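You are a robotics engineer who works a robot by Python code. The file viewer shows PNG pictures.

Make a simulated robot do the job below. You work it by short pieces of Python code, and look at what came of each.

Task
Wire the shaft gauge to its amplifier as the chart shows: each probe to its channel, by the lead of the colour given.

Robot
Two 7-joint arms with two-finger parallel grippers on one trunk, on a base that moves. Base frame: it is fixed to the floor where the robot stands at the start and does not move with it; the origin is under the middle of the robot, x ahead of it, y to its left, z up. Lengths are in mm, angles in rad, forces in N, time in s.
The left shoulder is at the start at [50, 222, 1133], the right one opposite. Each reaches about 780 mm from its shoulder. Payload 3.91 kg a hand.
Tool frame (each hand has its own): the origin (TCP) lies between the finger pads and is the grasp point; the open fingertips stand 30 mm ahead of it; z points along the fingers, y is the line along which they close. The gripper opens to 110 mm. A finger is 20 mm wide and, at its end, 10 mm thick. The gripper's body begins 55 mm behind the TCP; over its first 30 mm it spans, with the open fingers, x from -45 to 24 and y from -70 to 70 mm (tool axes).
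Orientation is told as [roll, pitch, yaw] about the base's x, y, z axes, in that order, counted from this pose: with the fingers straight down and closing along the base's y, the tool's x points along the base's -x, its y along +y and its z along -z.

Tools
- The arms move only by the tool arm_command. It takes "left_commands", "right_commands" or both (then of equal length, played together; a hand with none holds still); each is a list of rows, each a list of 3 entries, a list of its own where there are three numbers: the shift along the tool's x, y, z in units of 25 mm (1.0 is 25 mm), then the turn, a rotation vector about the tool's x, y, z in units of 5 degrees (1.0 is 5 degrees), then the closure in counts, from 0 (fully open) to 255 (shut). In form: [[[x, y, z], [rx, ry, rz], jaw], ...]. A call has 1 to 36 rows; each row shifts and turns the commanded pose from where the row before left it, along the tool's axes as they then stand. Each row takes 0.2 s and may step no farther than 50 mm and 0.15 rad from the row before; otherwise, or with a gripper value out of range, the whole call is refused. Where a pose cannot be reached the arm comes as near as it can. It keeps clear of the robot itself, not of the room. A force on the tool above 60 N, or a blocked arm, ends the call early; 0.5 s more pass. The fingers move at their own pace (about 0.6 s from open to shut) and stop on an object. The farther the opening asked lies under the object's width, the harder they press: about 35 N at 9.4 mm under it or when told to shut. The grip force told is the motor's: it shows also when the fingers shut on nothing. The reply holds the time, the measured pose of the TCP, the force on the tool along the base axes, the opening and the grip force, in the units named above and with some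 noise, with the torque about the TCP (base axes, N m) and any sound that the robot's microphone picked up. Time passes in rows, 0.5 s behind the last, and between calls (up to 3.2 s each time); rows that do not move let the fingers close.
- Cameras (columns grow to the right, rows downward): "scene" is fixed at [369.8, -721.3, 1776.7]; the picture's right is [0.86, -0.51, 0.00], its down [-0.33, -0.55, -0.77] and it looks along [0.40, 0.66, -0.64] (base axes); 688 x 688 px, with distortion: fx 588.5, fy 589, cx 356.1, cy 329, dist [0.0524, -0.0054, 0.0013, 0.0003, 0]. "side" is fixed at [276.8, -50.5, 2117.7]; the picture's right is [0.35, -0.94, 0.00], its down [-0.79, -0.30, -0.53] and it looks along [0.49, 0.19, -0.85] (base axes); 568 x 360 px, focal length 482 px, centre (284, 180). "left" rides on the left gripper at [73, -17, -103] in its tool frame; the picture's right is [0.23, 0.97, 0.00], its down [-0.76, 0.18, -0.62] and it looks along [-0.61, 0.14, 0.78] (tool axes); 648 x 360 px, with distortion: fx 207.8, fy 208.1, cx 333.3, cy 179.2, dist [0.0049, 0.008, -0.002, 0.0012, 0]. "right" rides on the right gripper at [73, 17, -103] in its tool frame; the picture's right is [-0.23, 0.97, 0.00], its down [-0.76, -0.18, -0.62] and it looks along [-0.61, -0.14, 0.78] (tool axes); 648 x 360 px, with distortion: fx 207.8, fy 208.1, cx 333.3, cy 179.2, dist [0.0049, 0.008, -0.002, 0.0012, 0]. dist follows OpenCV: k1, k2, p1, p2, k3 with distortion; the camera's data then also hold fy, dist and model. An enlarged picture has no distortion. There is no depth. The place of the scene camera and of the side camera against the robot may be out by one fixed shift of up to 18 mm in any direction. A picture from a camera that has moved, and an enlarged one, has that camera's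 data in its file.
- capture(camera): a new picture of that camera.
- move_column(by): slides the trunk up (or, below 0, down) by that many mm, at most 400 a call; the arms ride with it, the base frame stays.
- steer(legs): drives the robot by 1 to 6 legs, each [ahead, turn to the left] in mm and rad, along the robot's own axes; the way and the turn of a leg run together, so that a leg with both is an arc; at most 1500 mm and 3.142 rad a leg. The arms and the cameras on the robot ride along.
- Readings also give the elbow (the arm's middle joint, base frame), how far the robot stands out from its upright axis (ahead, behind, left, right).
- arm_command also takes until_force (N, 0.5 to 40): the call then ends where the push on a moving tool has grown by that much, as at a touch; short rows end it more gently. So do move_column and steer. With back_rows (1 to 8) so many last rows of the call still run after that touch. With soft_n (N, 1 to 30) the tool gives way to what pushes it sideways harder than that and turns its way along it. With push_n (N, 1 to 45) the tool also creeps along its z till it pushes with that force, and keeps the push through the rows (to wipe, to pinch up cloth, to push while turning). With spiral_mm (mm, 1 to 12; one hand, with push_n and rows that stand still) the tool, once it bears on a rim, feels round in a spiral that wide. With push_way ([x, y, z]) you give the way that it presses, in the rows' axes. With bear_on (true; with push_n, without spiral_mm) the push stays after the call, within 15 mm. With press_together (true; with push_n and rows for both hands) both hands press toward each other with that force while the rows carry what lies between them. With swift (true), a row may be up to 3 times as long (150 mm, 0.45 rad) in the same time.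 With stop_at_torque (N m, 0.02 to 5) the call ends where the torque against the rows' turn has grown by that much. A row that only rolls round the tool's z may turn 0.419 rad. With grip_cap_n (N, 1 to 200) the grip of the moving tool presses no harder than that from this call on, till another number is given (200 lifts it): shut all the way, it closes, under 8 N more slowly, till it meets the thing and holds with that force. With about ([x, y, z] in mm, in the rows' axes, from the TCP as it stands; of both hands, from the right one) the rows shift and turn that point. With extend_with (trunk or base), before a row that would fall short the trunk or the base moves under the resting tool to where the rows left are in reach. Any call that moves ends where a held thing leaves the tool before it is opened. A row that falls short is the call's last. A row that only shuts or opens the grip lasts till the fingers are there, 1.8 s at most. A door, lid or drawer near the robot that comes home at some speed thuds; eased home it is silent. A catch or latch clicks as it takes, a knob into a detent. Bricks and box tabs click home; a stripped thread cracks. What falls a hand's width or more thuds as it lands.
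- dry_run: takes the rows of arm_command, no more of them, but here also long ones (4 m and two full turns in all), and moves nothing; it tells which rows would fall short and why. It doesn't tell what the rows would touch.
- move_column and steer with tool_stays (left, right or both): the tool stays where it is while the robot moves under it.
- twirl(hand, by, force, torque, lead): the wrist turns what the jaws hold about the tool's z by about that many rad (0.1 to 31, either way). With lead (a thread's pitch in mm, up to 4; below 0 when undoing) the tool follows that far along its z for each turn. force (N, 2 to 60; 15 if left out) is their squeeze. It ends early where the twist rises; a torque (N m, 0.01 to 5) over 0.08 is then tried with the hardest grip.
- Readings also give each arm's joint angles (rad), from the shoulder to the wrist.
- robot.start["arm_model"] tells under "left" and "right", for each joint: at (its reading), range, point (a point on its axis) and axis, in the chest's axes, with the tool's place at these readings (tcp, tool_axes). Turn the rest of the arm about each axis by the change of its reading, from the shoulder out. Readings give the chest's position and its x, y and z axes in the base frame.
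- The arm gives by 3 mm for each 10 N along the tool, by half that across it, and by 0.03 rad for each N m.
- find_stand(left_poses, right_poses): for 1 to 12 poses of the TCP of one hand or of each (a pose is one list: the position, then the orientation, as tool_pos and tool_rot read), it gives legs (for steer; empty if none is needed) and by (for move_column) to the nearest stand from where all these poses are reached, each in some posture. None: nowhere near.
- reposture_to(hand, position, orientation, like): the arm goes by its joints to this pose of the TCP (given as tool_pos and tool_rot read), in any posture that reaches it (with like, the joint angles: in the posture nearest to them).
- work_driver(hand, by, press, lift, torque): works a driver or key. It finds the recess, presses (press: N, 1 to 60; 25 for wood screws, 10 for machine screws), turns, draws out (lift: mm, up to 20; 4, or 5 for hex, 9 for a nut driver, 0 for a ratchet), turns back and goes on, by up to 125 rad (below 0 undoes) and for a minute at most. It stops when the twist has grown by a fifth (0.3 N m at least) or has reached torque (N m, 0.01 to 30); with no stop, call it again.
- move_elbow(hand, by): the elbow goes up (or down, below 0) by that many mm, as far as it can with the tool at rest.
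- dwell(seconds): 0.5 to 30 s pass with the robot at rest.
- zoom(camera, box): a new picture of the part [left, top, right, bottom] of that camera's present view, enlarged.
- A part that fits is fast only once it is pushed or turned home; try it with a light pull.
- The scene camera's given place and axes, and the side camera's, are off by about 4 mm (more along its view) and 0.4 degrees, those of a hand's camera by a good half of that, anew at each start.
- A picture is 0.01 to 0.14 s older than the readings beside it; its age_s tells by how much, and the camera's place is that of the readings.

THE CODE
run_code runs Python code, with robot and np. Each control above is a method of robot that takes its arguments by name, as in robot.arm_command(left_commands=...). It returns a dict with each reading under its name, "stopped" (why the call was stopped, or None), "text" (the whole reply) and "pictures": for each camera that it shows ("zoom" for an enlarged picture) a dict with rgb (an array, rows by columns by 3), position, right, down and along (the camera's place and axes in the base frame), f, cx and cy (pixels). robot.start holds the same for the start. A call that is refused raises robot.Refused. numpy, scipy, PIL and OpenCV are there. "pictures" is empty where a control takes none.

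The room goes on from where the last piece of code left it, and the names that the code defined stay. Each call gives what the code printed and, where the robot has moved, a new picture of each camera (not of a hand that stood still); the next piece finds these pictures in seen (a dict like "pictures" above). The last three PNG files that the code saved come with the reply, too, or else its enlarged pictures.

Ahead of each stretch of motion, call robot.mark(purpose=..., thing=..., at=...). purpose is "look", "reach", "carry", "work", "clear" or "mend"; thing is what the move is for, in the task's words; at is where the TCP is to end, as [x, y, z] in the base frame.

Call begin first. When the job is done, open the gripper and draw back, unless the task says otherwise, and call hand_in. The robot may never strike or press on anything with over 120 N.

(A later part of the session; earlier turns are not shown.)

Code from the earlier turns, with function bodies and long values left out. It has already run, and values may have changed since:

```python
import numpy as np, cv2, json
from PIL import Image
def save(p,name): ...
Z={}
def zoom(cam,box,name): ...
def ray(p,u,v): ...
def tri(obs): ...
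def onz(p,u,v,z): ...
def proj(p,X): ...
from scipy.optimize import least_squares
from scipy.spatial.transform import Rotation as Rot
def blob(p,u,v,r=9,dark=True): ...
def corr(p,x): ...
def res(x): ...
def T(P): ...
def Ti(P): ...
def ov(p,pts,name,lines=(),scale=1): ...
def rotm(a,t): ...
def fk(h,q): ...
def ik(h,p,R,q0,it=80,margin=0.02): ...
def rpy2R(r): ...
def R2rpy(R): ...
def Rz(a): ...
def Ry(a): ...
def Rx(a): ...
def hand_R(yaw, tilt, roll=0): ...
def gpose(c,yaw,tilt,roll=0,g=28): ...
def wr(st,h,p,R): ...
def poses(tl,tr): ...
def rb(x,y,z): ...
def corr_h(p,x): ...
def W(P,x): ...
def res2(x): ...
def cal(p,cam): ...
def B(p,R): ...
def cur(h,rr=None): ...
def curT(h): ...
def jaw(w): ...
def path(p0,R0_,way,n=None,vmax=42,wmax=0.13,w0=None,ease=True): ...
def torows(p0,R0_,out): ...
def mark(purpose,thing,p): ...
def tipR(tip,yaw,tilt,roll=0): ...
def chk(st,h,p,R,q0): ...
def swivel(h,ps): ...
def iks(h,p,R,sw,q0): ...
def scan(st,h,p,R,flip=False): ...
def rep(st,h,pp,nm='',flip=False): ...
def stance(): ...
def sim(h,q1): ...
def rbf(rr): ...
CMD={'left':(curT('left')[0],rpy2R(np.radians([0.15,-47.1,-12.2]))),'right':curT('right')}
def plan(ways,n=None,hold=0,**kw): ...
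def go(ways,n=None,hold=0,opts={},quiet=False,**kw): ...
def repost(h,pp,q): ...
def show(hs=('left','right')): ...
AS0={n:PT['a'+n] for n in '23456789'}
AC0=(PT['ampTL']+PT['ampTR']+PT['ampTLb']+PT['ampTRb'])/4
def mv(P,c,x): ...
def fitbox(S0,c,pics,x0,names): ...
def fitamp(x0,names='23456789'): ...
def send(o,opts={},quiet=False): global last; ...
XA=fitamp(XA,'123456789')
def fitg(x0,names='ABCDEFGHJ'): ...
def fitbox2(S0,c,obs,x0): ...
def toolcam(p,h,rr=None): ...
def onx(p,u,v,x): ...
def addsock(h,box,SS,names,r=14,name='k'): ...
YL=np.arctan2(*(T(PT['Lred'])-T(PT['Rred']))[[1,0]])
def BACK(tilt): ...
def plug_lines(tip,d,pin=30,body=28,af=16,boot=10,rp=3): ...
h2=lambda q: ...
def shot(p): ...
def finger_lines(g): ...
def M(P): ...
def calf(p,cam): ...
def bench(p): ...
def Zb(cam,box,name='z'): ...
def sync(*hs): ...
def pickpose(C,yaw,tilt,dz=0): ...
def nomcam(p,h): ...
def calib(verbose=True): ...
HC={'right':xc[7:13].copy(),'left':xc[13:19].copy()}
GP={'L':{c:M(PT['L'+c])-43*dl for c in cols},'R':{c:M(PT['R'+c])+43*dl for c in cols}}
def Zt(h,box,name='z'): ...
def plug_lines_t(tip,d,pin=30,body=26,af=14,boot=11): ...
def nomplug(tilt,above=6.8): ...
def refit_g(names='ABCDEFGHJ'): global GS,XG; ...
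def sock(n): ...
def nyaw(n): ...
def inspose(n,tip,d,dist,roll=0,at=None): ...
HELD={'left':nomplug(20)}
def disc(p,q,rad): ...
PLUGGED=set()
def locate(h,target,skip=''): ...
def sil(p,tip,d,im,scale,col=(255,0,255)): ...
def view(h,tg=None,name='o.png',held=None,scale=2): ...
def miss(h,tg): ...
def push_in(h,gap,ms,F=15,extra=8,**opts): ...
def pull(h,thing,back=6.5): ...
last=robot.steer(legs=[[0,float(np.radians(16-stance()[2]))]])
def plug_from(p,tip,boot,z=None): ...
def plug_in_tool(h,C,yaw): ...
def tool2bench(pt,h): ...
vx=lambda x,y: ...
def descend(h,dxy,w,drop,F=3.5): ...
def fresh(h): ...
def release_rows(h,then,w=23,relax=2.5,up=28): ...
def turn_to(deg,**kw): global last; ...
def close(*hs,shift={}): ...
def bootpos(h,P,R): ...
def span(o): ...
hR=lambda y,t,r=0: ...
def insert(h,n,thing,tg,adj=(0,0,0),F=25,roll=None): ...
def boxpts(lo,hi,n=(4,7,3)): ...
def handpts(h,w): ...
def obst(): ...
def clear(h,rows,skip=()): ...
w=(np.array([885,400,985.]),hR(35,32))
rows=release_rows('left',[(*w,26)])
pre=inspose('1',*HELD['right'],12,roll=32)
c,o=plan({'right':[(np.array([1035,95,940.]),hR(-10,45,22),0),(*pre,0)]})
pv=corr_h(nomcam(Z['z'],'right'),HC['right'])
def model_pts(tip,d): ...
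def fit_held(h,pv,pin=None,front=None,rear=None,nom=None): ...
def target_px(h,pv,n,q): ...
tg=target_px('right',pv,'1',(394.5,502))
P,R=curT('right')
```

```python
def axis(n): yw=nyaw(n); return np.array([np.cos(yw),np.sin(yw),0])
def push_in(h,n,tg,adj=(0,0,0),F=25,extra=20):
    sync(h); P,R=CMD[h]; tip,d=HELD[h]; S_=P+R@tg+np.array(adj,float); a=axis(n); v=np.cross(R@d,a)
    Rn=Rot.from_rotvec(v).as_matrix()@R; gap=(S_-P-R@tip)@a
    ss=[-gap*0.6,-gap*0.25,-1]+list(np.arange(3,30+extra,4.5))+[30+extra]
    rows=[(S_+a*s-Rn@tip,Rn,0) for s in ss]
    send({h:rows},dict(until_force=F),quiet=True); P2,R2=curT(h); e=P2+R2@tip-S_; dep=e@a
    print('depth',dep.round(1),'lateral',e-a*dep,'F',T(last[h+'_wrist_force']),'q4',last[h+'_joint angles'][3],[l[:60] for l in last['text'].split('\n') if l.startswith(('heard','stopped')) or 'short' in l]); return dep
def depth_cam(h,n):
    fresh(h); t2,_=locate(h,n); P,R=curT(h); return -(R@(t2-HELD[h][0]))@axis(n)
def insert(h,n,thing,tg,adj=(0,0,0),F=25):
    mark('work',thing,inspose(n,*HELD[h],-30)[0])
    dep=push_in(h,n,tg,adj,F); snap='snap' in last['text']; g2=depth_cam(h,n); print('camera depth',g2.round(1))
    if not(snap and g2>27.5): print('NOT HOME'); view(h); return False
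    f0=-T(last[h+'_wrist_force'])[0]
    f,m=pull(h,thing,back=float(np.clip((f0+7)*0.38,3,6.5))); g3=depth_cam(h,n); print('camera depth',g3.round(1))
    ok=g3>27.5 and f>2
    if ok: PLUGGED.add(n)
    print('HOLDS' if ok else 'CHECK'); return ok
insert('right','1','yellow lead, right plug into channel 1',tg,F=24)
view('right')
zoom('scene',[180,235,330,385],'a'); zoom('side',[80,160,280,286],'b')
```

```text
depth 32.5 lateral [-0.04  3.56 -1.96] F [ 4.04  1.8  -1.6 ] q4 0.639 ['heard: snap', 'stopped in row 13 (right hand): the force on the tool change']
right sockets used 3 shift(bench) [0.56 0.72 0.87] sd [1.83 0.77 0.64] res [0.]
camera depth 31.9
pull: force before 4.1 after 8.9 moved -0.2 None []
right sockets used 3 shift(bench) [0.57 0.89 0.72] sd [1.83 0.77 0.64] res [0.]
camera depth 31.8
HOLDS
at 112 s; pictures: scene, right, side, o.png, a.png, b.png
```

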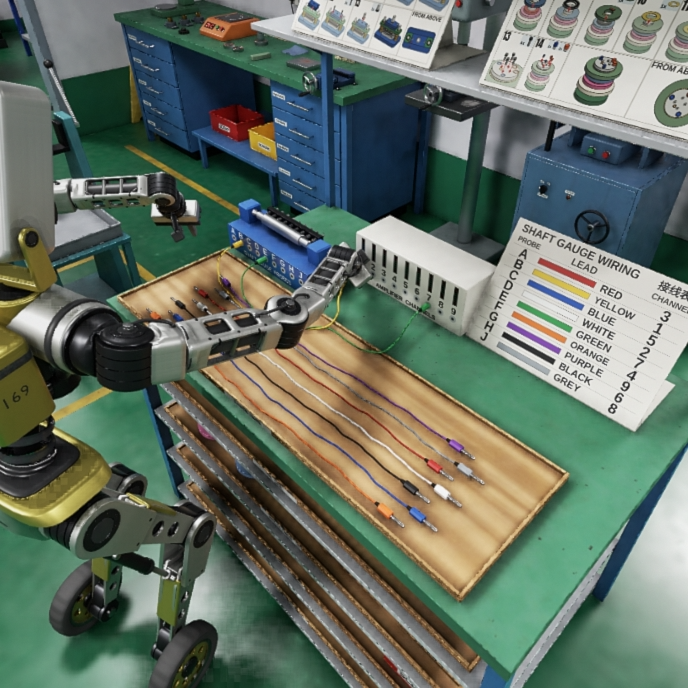

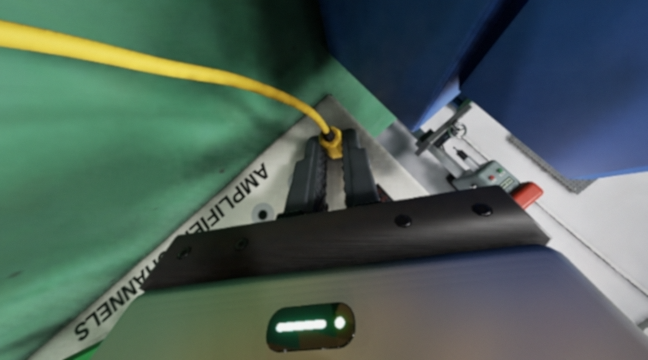

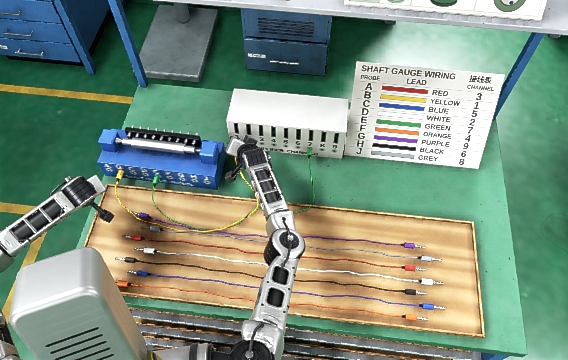

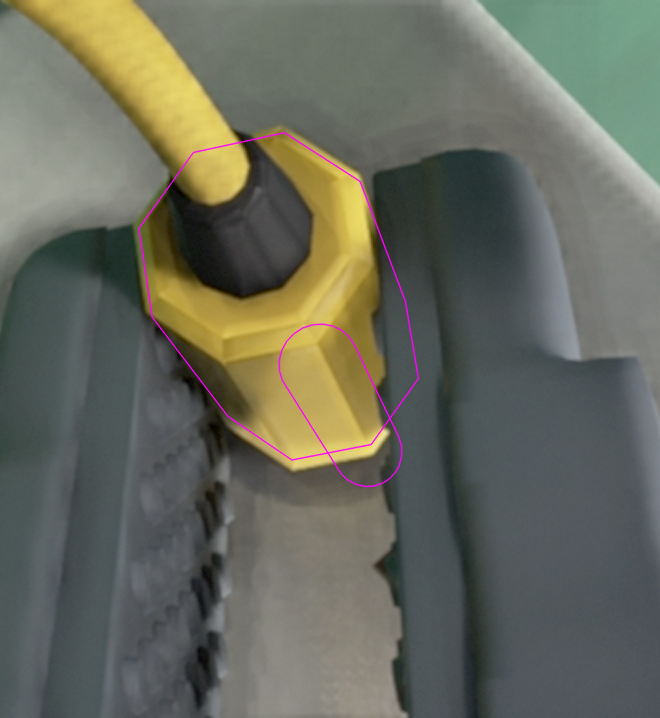

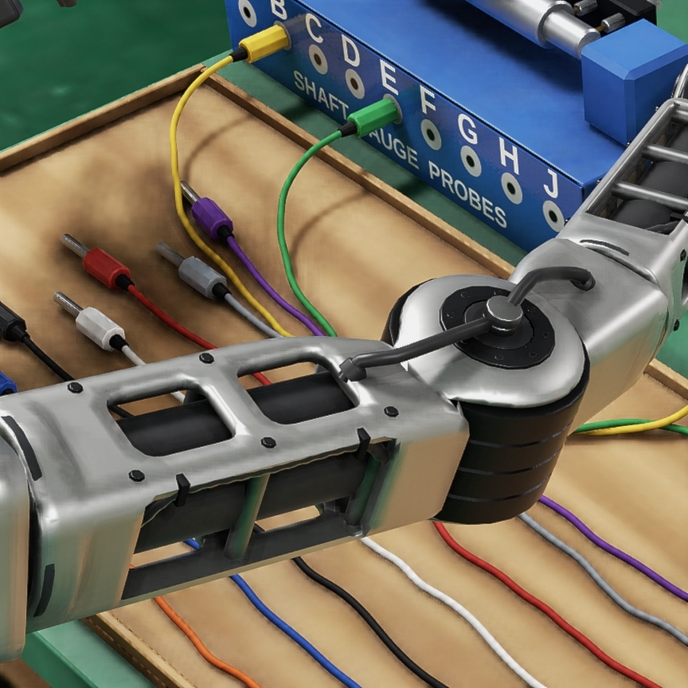

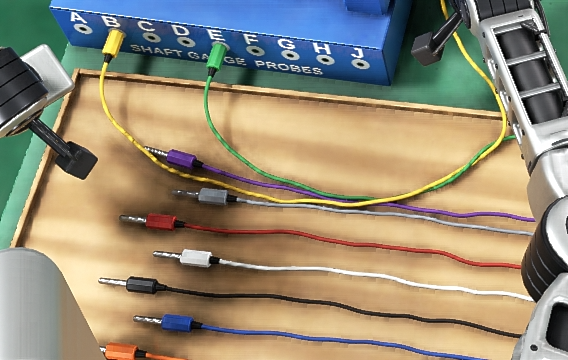

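```python
P0,R_=CMD['right']; ax=R_@HELD['right'][1]; P1=P0+ax*2.5
upv=np.cross(ax,R_[:,1]); upv*=np.sign(upv[2])
pkR=pickpose(GP['R']['purple']+[-0.5,0,-1],np.radians(-89),45)
wl=pickpose([842,345,864.7],YL,38,dz=70)
rr=[(P1,R_,23),(P1,R_,23)]+path(P1,R_,[(P1-R_[:,2]*14+upv*20,R_,23),(np.array([1030,60,985.]),hR(-12,45,15),26),(np.array([930,-190,975.]),hR(-62,45),26),(pkR[0]+[4,18,55],hR(-85,45),26),(pkR[0]+[0,0,14],pkR[1],26)],w0=23)
sync('left')
ll=path(*CMD['left'],[(*wl,22)],n=10,w0=25); ll=[(*CMD['left'],25)]*(len(rr)-len(ll))+ll
o={'right':rr,'left':ll}
clear('right',rr,skip=('plug1',)); clear('left',ll); print(robot.dry_run(**{h+'_commands':torows(*CMD[h],o[h]) for h in o})['text'][:300])
mark('reach','purple lead, right plug',pkR[0]); send(o)
XA=fitamp(XA,'2345689'); AS={n:mv(AS0[n],AC0,XA) for n in AS0}
fresh('left'); fresh('right'); view('right',held=plug_in_tool('right',GP['R']['purple']+[-0.5,0,-1],np.radians(-89)))
zoom('left',[230,0,450,190],'a'); zoom('scene',[195,255,295,355],'b')
```

```text
right near: {'body/blockR': (14.5, 0), 'fing/amp': (0.1, 0)}
left near: {}
every row is in reach
right rows 20 err [-0.68  1.35 -2.11] [ 0.14 -0.48  0.18]
left rows 20 err [-0.29  1.51  0.  ] [-0.24 -0.14 -0.04]
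right tcp [ 847.47 -373.56  898.6 ] rpy [  0.69 -44.86 -89.31] F [-0.12 -0.07 -0.2 ] M [-0.01  0.    0.  ] gap 25.9 grip 0.2 q [ 1.17  1.37 -1.42  1.33  0.79 -1.53  1.9 ]
left tcp [841.81 330.16 958.5 ] rpy [ -0.17 -37.76  90.43] F [-0.53 -0.08  0.  ] M [-0.01 -0.02 -0.01] gap 21.9 grip 0.1 q [ 1.5  -0.34 -1.53  0.55  0.92 -1.91  2.1 ]
t 116.2 chest [ 311.8  175.1 1135.6] []
shift [  6.75 -41.12] turn deg 1.95 res [0.24 0.13 0.11 0.21 0.1  0.02 0.02 0.22 0.31 0.21 0.13 0.06 0.16 0.18]
at 116 s; pictures: scene, right, left, side, o.png, a.png, b.png
```

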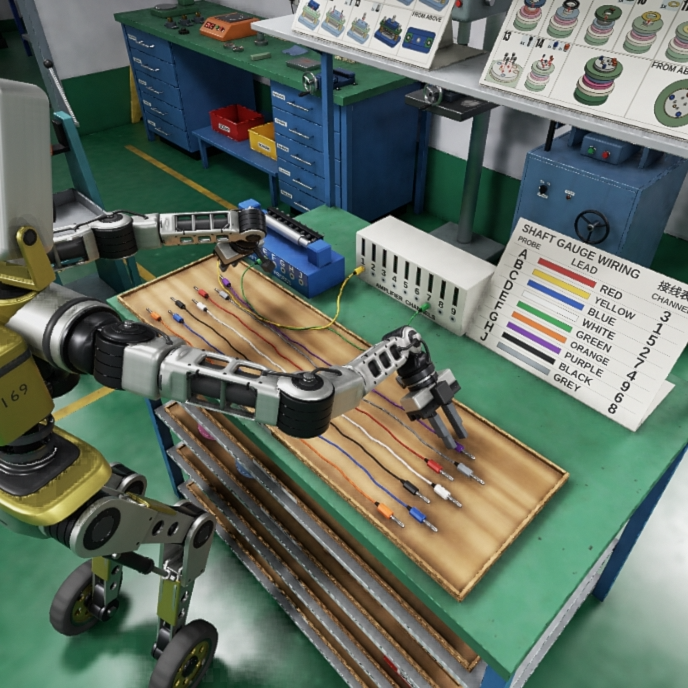

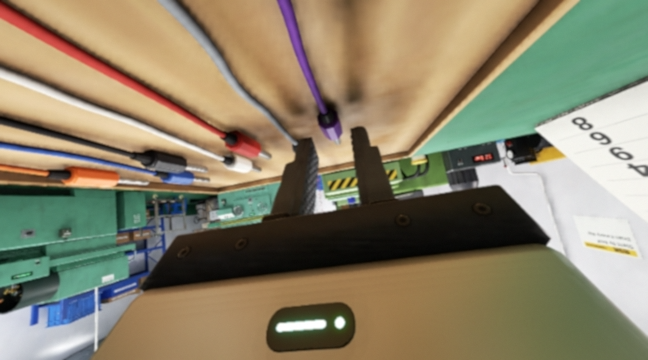

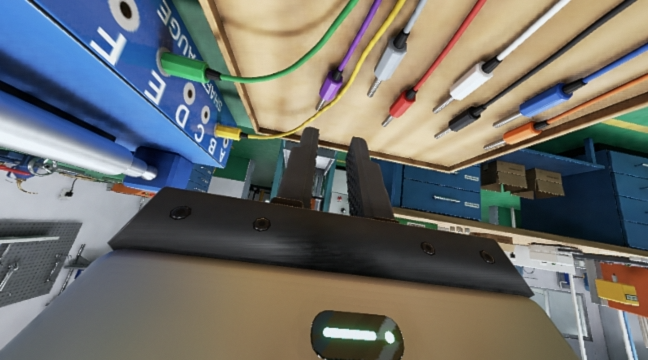

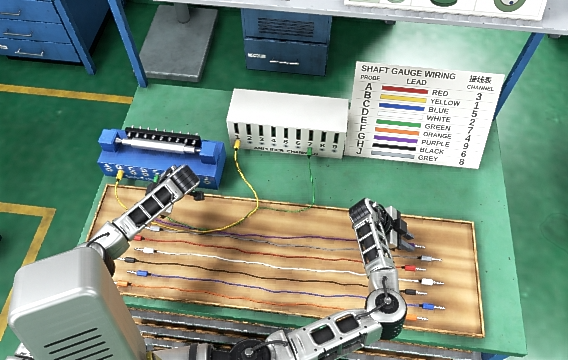

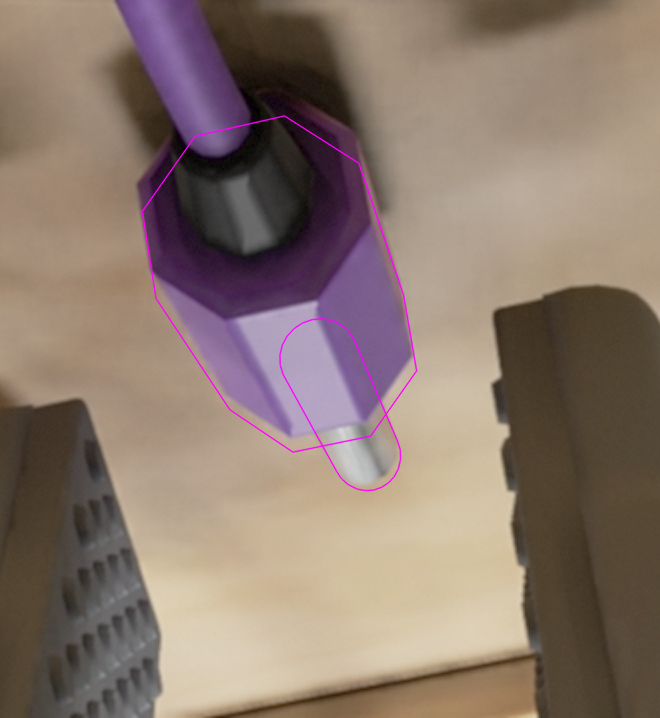

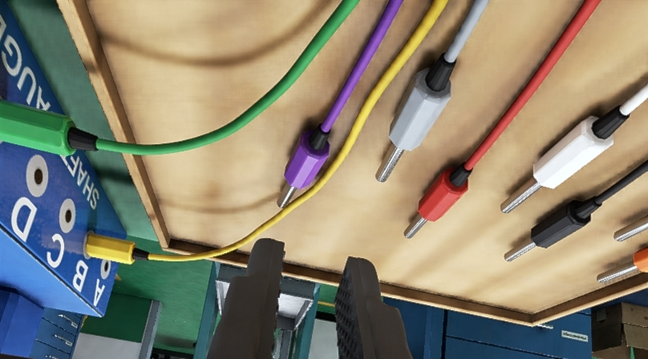

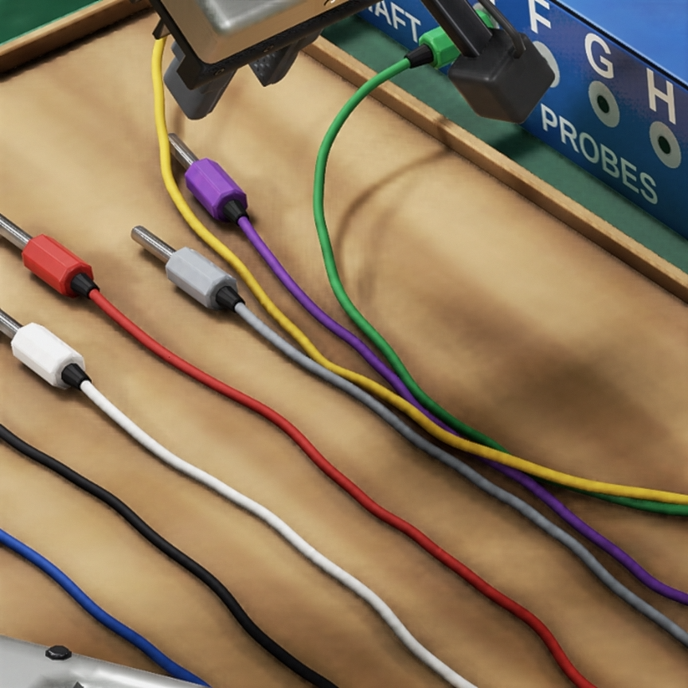

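```python
def topdown(p,ur,vr,z,s=3.0,name='td.png',grid=20):
    us=np.arange(ur[1],ur[0],-1/s); vs=np.arange(vr[1],vr[0],-1/s); V,U=np.meshgrid(vs,us)
    q=proj(p,np.stack([U.ravel(),V.ravel(),np.full(U.size,float(z))],1)).astype(np.float32).reshape(*U.shape,2)
    im=cv2.remap(np.ascontiguousarray(p['rgb']),q[...,0],q[...,1],cv2.INTER_CUBIC); g=im.copy()
    for u in range(int(np.ceil(ur[0]/grid))*grid,ur[1],grid): y=int((ur[1]-u)*s); cv2.line(g,(0,y),(im.shape[1],y),(0,0,0),1); cv2.putText(im,str(u),(2,y-2),0,0.4,(0,0,0),1); cv2.putText(g,str(u),(2,y-2),0,0.4,(0,0,0),1)
    for v in range(int(np.ceil(vr[0]/grid))*grid,vr[1],grid): x=int((vr[1]-v)*s); cv2.line(g,(x,0),(x,im.shape[0]),(0,0,0),1); cv2.putText(im,str(v),(x+2,12),0,0.4,(0,0,0),1); cv2.putText(g,str(v),(x+2,12),0,0.4,(0,0,0),1)
    out=cv2.addWeighted(im,0.75,g,0.25,0); Image.fromarray(out).save(name); return out
pb=bench(calf(Z['b'],'scene')); pa=bench(calf(Z['a'],'left'))
topdown(pb,(760,910),(220,460),862,s=4,name='td.png'); topdown(pa,(760,910),(220,460),862,s=4,name='td2.png')
CP,YP=plug_from(pb,(172,137),(241,217)); plug_from(pa,(280,205),(325,132))
plug_from(pb,(135,231),(238,304)); print(GP['L']['grey'])
```

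```text
centre [849.1  380.11 864.7 ] yaw 79.2 len 64.9
centre [846.73 382.19 864.7 ] yaw 78.7 len 66.2
centre [811.   335.67 864.7 ] yaw 90.9 len 66.1
[810.22 335.14 864.93]
at 116 s; pictures: td.png, td2.png
```

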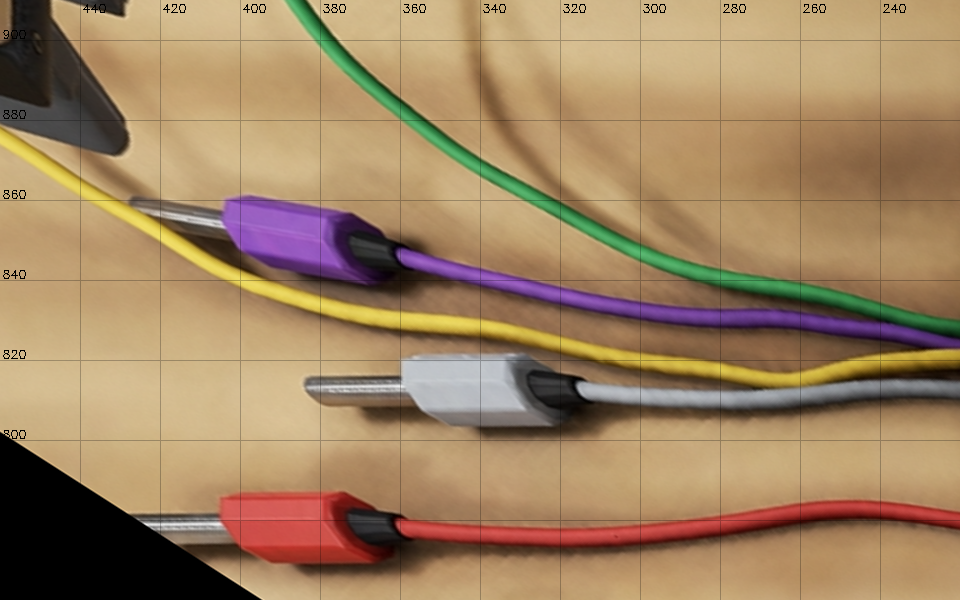

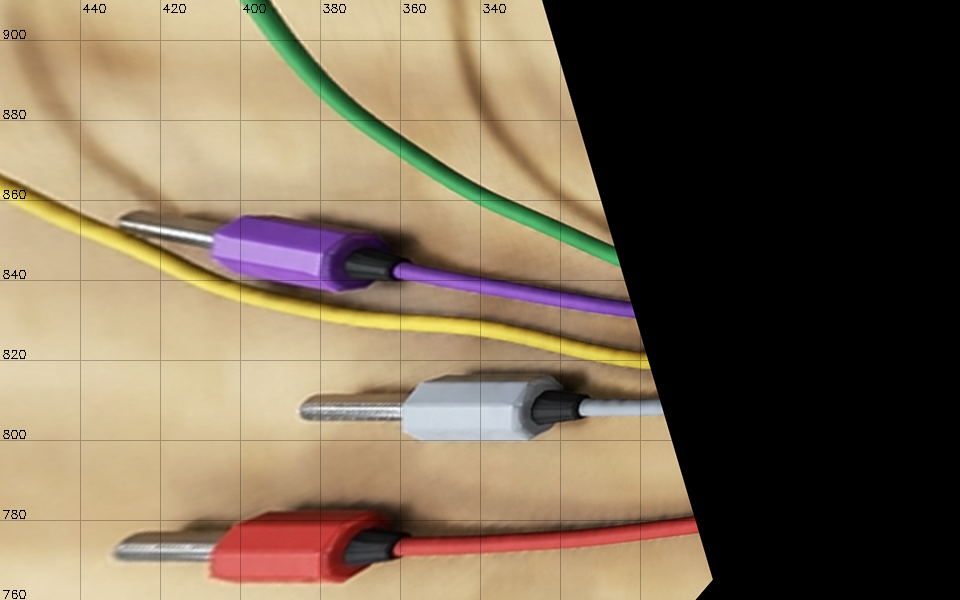

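```python
ZF=857.8
CP,YP=np.array([848.6,380.5,864.8]),np.radians(79.2)
pkL=pickpose(CP,YP,38)
mark('reach','purple lead, left plug',pkL[0]); sync('left')
c,o=plan({'left':[(pkL[0]+[0,0,16],pkL[1],20)]},n=6); clear('left',o['left']); print(robot.dry_run(**c)['text'][:300]); send(o)
fresh('left'); view('left',held=plug_in_tool('left',CP,YP)); zoom('left',[260,60,420,200],'a')
```

```text
left near: {}
every row is in reach
left rows 6 err [-0.4  -1.03  0.8 ] [ 0.23  0.05 -0.1 ]
left tcp [845.14 363.41 905.4 ] rpy [  0.11 -38.22  79.03] F [ 0.8  -0.09  0.6 ] M [-0.02  0.    0.  ] gap 19.7 grip 0.1 q [ 1.44 -0.14 -1.64  0.84  0.93 -1.78  2.07]
t 117.7 chest [ 311.96  175.78 1133.6 ] []
at 118 s; pictures: scene, left, side, o.png, a.png
```

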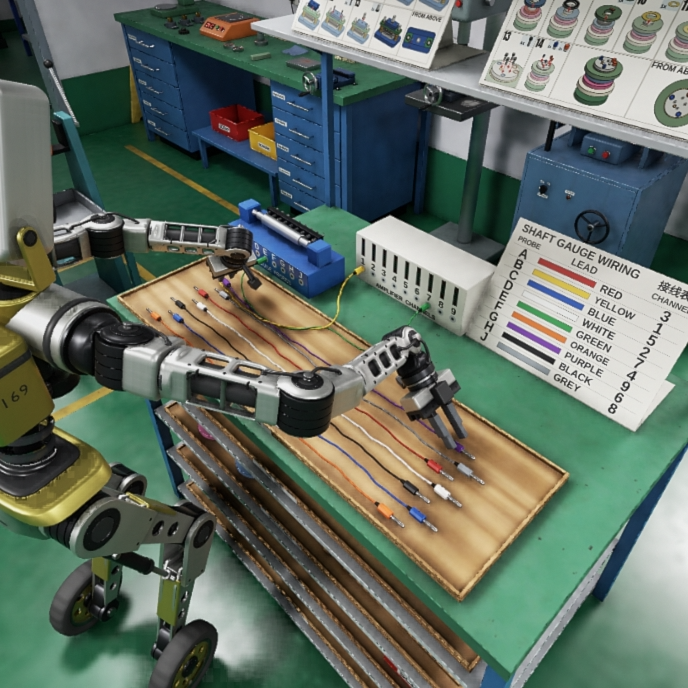

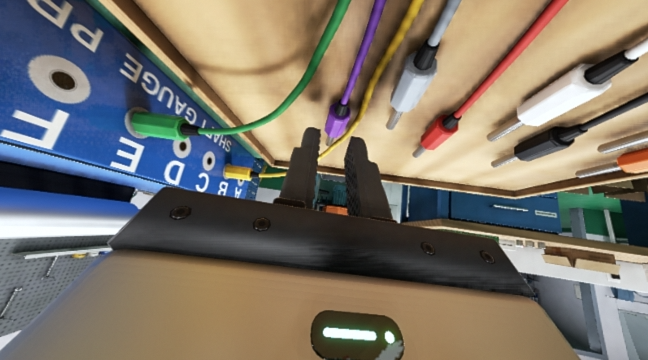

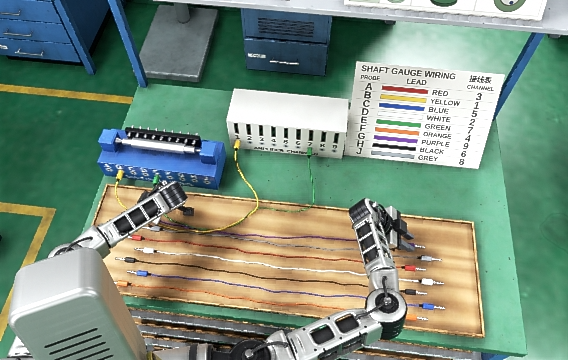

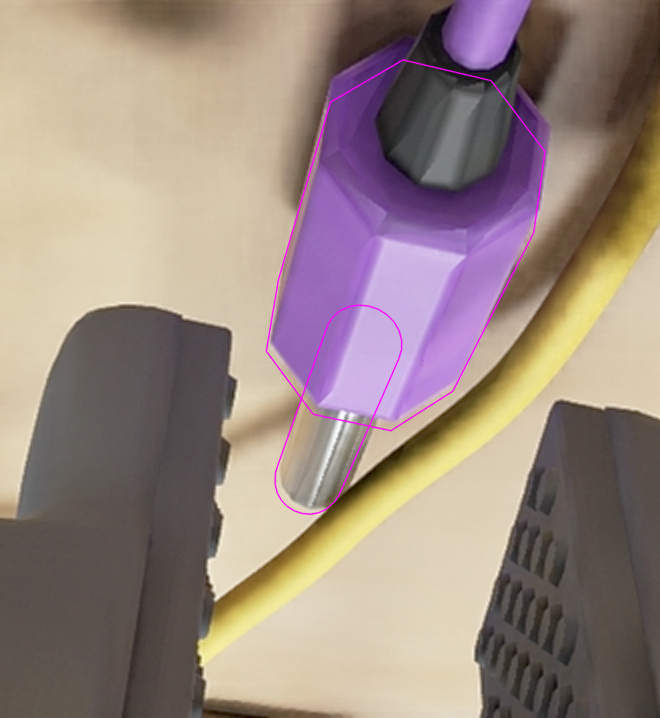

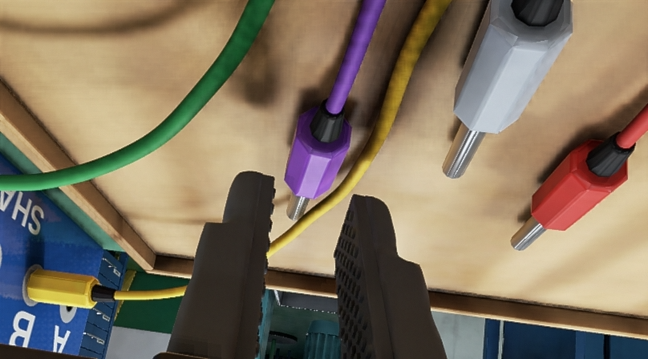

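```python
def nudge_descend(h,h0,side,w=18.5,lat0=0,along=0):
    """h0: fingertip height over the floor now; side: signed shift along tool y"""
    sync(h); P0,R_=CMD[h]; y=R_[:,1].copy(); y[2]=0; f=np.cross(y,[0,0,1.]); P1=P0+y*lat0+f*along; dz=lambda hh:np.array([0,0,hh-h0])
    rows=[(P1+dz((h0+5.7)/2+1),R_,w+1),(P1+dz(7.5),R_,w),(P1+dz(5.7),R_,w),(P1+dz(5.7)+y*side*0.35,R_,w),(P1+dz(5.7)+y*side*0.7,R_,w),(P1+dz(5.7)+y*side,R_,w)]
    P2=P1+y*(side+np.sign(side)*-0.8)
    rows+=[(P2+dz(z),R_,w) for z in (4,2,1,0,-1,-2,-3,-4,-5)]
    send({h:rows},dict(until_force=3.5))
print(CMD['left'][1][:,1])
mark('reach','purple lead, left plug',pkL[0]+[8,-1.5,0])
nudge_descend('left',18.3,-9.8,along=0)
fresh('left'); zoom('left',[260,70,420,200],'a')
```

```text
[-0.98  0.19 -0.  ]
left rows 15 err [0.63 0.85 5.8 ] [-0.02 -0.09 -0.13]
left tcp [854.6  362.56 887.9 ] rpy [  0.   -38.22  78.97] F [-0.73  0.8   1.  ] M [0.   0.01 0.02] gap 18.5 grip 0.1 q [ 1.4  -0.2  -1.65  0.7   0.9  -1.72  2.03]
t 120.9 chest [ 311.94  175.69 1133.5 ] ["stopped in row 13 (left hand): the force on the tool changed by as much as was asked; the commanded pose now lies on the row's line, as far along as the tool got"]
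at 121 s; pictures: scene, left, side, a.png
```

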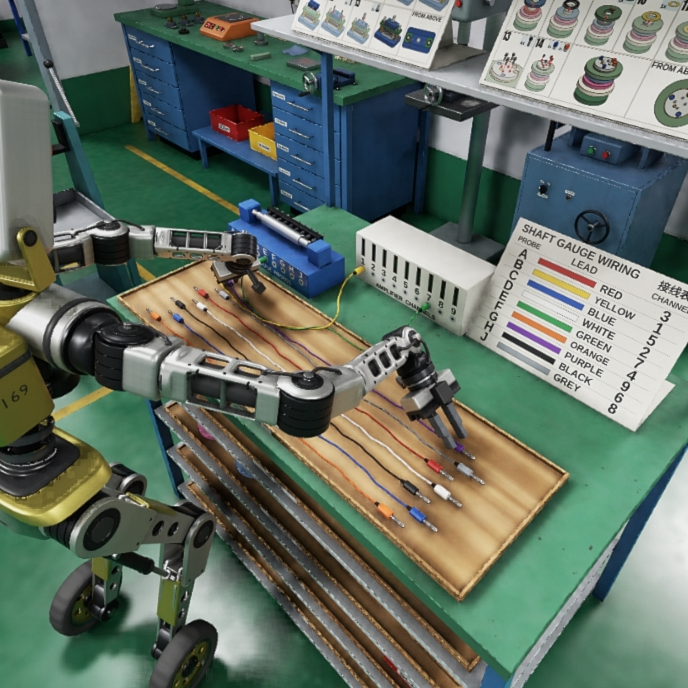

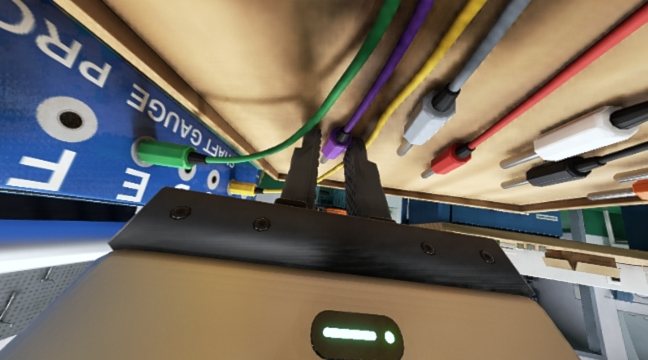

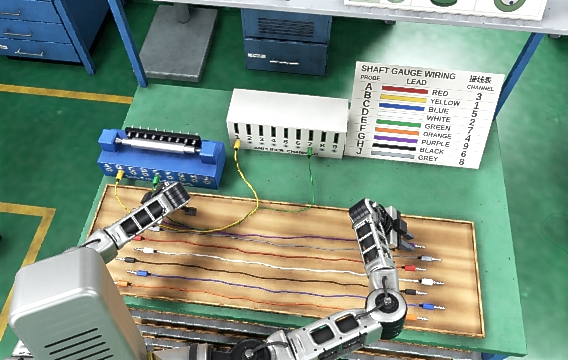

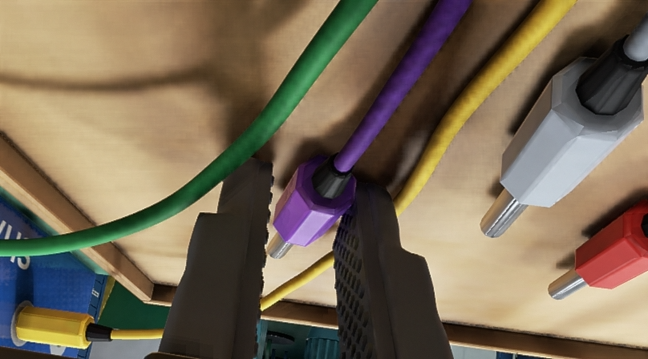

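```python
mark('reach','purple lead, right plug',pkR[0])
descend('right',(0.6,-0.5),24,13.5)
close('left','right')
HELD={'left':nomplug(38),'right':nomplug(45)}
fresh('left'); fresh('right'); PV={'left':view('left',name='o.png'),'right':view('right',name='o2.png')}
```

```text
right rows 11 err [1.28 1.48 6.6 ] [-0.    0.12 -0.06]
right tcp [ 849.25 -372.55  886.7 ] rpy [  0.52 -44.86 -89.25] F [ 0.54 -0.75  0.4 ] M [ 0.02 -0.01 -0.01] gap 23.9 grip 0.1 q [ 1.19  1.36 -1.49  1.31  0.8  -1.5   1.93]
t 123.2 chest [ 312.06  175.76 1133.5 ] ["stopped in row 9 (right hand): the force on the tool changed by as much as was asked; the commanded pose now lies on the row's line, as far along as the tool got"]
{'left': (12.8, 34.8), 'right': (13.1, 35.2)}
at 124 s; pictures: scene, right, left, side, o.png, o2.png
```

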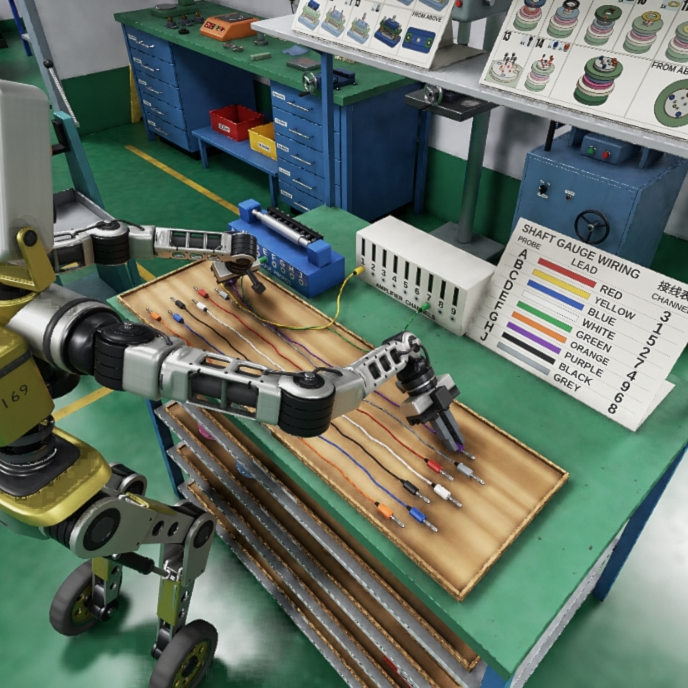

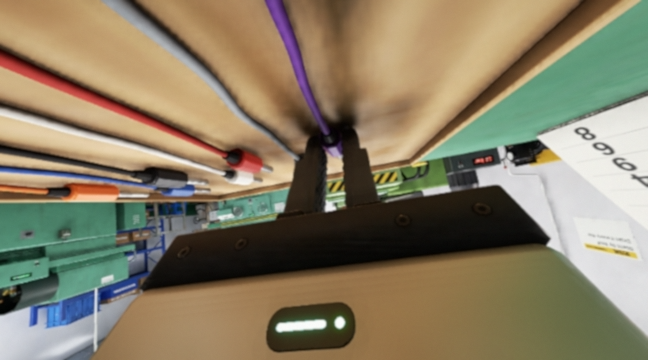

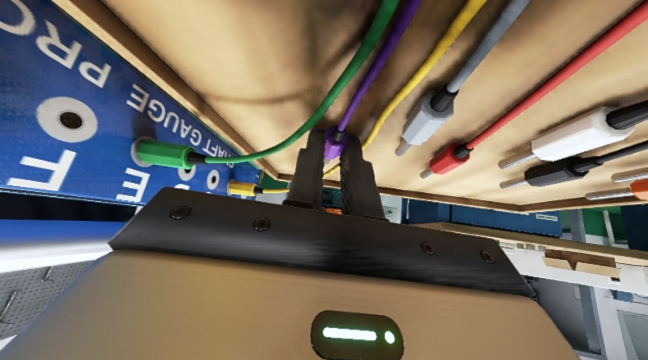

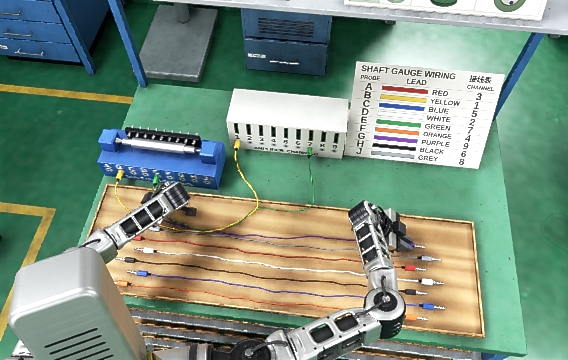

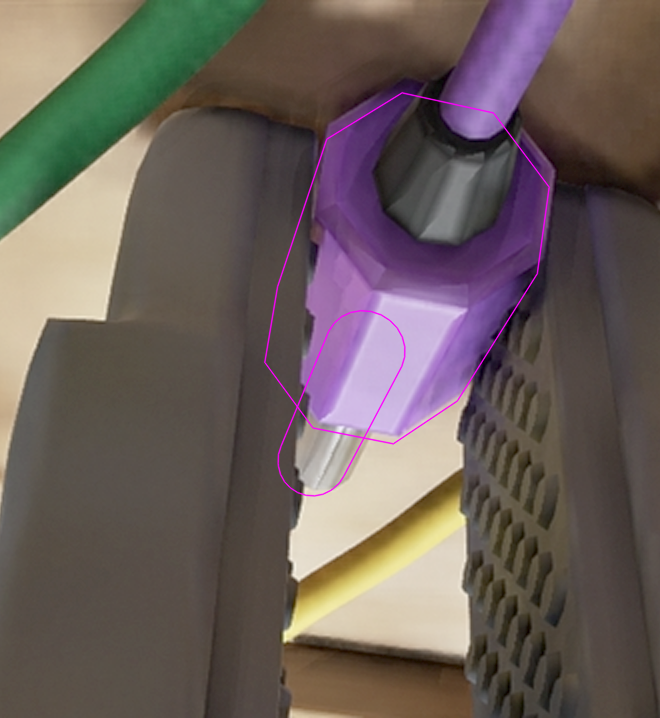

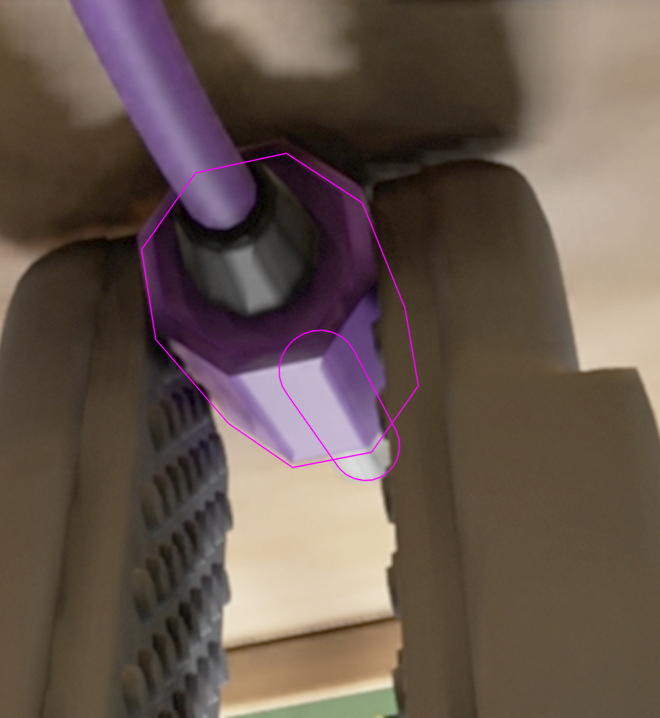

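```python
def carry(gn,an,col,lv,rv,rollL=0,rollR=0,dry=True):
    sync('left','right'); pl=inspose(gn,*HELD['left'],12,roll=rollL); pr=inspose(an,*HELD['right'],12,roll=rollR)
    c,o=plan({'left':lv+[(*pl,0)],'right':rv+[(*pr,0)]})
    print('span',span(o)); clear('left',o['left']); clear('right',o['right']); t=robot.dry_run(**c)['text']; print(t[:400])
    for h,n,ro in (('left',gn,rollL),('right',an,rollR)): clear(h,[(*inspose(n,*HELD[h],d,roll=ro),23) for d in (-15,-30)])
    if 'every row' not in t: return o
    mark('carry',f'{col} lead, to probe {gn} and channel {an}',pl[0]); send(o)
    global TG; TG={}
    for h,n,nm in (('left',gn,'o.png'),('right',an,'o2.png')):
        fresh(h); TG[h],_=locate(h,n); miss(h,TG[h]); PV[h]=view(h,TG[h],nm)
PL,RL=curT('left'); PR,RR=curT('right')
carry('G','9','purple',[(PL+[0,-3,38],hR(76,38),0),(np.array([875,320,945.]),hR(35,38),0)],
      [(PR+[3,8,35],hR(-85,45),0),(np.array([950,-290,950.]),hR(-50,45),0),(np.array([1030,-185,935.]),hR(-10,45),0)])
```

```text
span [717. 703. 687. 670. 653. 637. 621. 606. 592. 578. 565. 553. 546. 542.]
left near: {}
right near: {}
every row is in reach
left near: {'fing/gauge': (3.0, 1)}
right near: {'fing/amp': (2.9, 1)}
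left rows 14 err [-1.49 -1.16  1.92] [-0.05 -0.1   0.26]
right rows 14 err [ 0.63 -1.76  1.74] [ 0.    0.08 -0.07]
left tcp [897.48 289.82 915.9 ] rpy [ -0.06 -38.1   -0.96] F [ 1.35  0.91 -0.4 ] M [0.   0.   0.01] gap 12.8 grip 34.9 q [ 1.47  0.12 -1.66  1.25  0.94 -1.04  1.04]
right tcp [1058.37 -158.37  913.4 ] rpy [  0.   -44.92  -0.1 ] F [ 0.61 -0.87  0.2 ] M [ 0.02 -0.01  0.02] gap 13.1 grip 35.1 q [ 1.29  1.03 -1.41  1.04  1.18 -0.69  0.45]
t 127.4 chest [ 312.72  174.67 1136.1 ] []
left sockets used JHDCA shift(bench) [ 1.21 -1.29  0.28] sd [0.27 0.11 0.12] res [0.2 0.3 0.5 0.3 0.5]
gap 14.65 miss [-0.   -0.38 -1.78]
right sockets used 86543 shift(bench) [-0.23 -1.61  1.89] sd [0.62 0.19 0.21] res [0.4 0.2 0.7 0.6 0.8]
gap 11.17 miss [0.   0.24 0.25]
at 127 s; pictures: scene, right, left, side, o.png, o2.png
```

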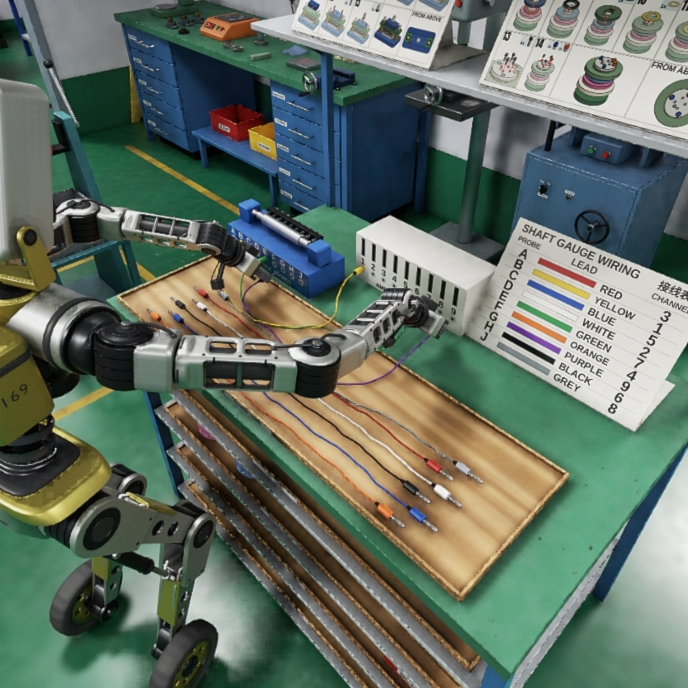

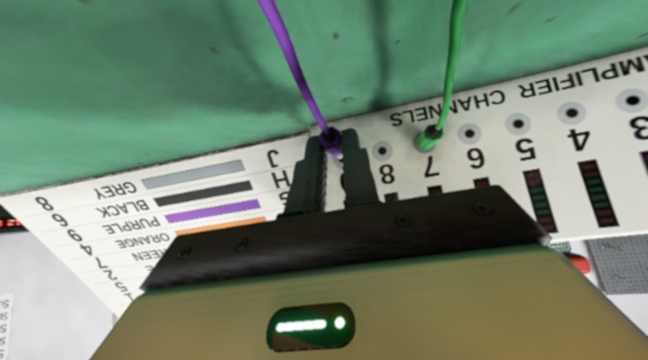

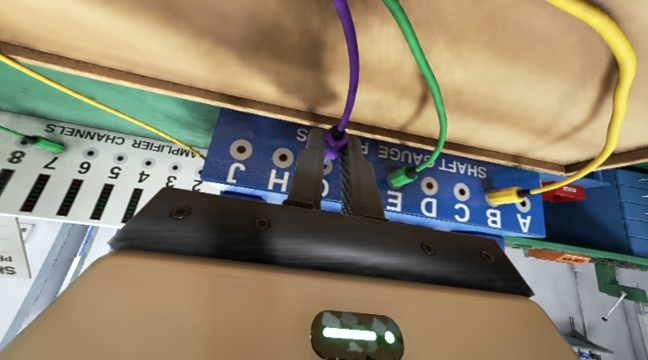

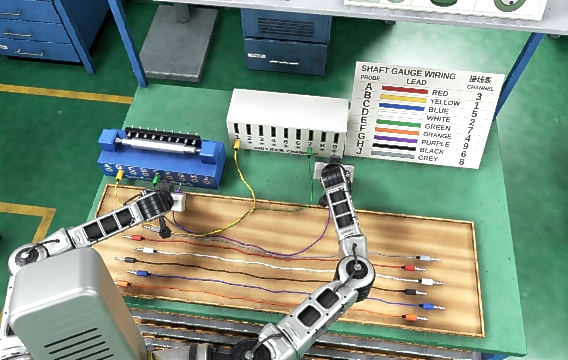

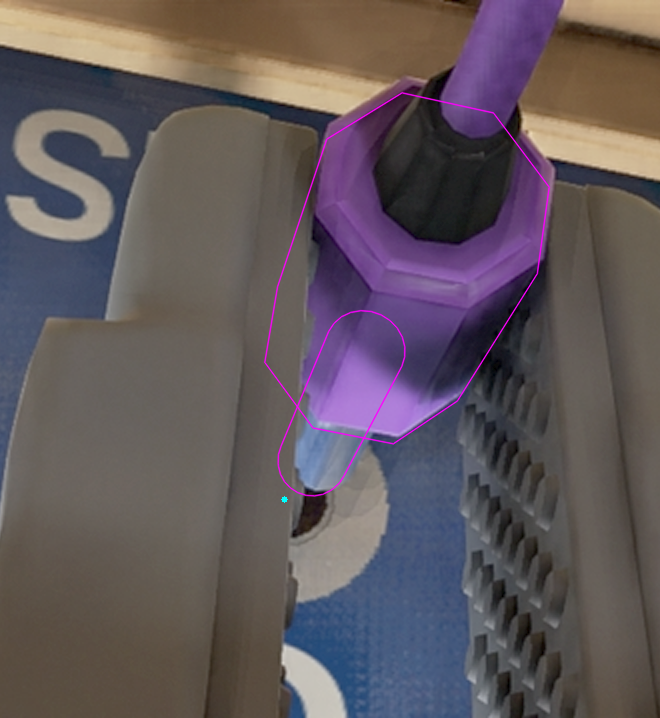

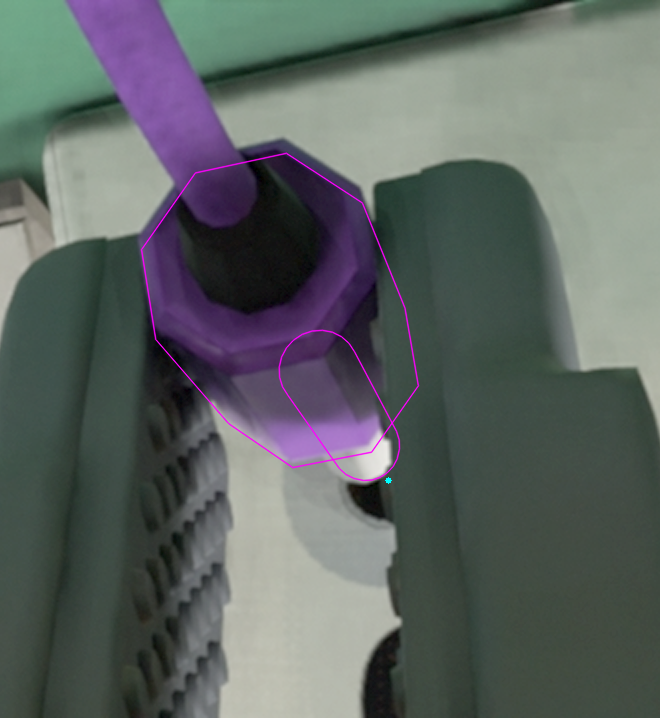

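```python
def push_in(h,n,tg,adj=(0,0,0),F=27,extra=8.5):
    sync(h); P,R=CMD[h]; tip,d=HELD[h]; S_=P+R@tg+np.array(adj,float); a=axis(n); v=np.cross(R@d,a)
    Rn=Rot.from_rotvec(v).as_matrix()@R; gap=(S_-P-R@tip)@a
    ss=[-gap*0.6,-gap*0.25,-1]+list(np.linspace(3.5,30+extra,8))+[30+extra]
    rows=[(S_+a*s-Rn@tip,Rn,0) for s in ss]
    send({h:rows},dict(until_force=F),quiet=True); P2,R2=curT(h); e=P2+R2@tip-S_; dep=e@a
    print('depth',dep.round(1),'lateral',e-a*dep,'F',T(last[h+'_wrist_force']),'q4',last[h+'_joint angles'][3],[l[:60] for l in last['text'].split('\n') if l.startswith(('heard','stopped')) or 'short' in l]); return dep
def pull(h,thing,n):
    P0,R_=CMD[h]; a=axis(n); f0=-T(last[h+'_wrist_force'])@a
    over=(P0-curT(h)[0])@a if last['stopped'] is None else 0
    back=float(np.clip((over if last['stopped'] is None and f0>8 else f0*0.38)+2.6,2,13))
    mark('work',thing+' (light pull)',curT(h)[0]); Pm=curT(h)[0]
    send({h:[(P0-a*x,R_,0) for x in (back*0.5,back*0.9,back,back,back)]},quiet=True)
    f=T(last[h+'_wrist_force'])@a; print('pull: push before',f0.round(1),'back',round(back,1),'pull',f.round(1),'moved',((curT(h)[0]-Pm)@a).round(1),last['stopped'],[l for l in last['text'].split('\n') if 'heard' in l]); return f
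def insert(h,n,thing,tg,adj=(0,0,0),F=27,extra=8.5):
    mark('work',thing,inspose(n,*HELD[h],-30)[0])
    dep=push_in(h,n,tg,adj,F,extra); snap='snap' in last['text']; g2=depth_cam(h,n); print('camera depth',g2.round(1))
    if not(snap and g2>27.5): print('NOT HOME'); view(h); return False
    f=pull(h,thing,n); g3=depth_cam(h,n); print('camera depth',g3.round(1))
    ok=g3>27.5 and f>2
    if ok: PLUGGED.add(n)
    print('HOLDS' if ok else 'CHECK'); return ok
HELD['left']=fit_held('left',PV['left'],pin=491,front=437,rear=77); HELD['right']=fit_held('right',PV['right'],pin=484,front=462,rear=139)
okL=insert('left','G','purple lead, left plug into probe G',TG['left'],adj=(0,0.1,0))
```

```text
held: up -0.43 pitch 0.5 along -0.93 res [ 0.42 -0.98  0.62]
held: up -0.63 pitch 1.4 along -0.23 res [-0.03  0.02  0.09]
depth 29.0 lateral [ 0.    0.17 -0.18] F [-8.55  1.66  4.2 ] q4 0.887 ['heard: snap', 'stopped in row 12 (left hand): the force on the tool changed']
left sockets used JHFDCA shift(bench) [ 1.34 -0.89  0.16] sd [0.16 0.08 0.09] res [0.2 0.4 0.5 0.7 0.4 0.9]
camera depth 28.9
pull: push before 8.6 back 5.9 pull 8.6 moved -1.3 None []
left sockets used JHFDCA shift(bench) [ 0.88 -0.44  0.04] sd [0.16 0.08 0.09] res [0.2 0.5 0.4 0.8 0.7 1.5]
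camera depth 28.4
HOLDS
at 132 s; pictures: scene, left, side, 299_zoom.png, 300_zoom.png, 301_zoom.png
```

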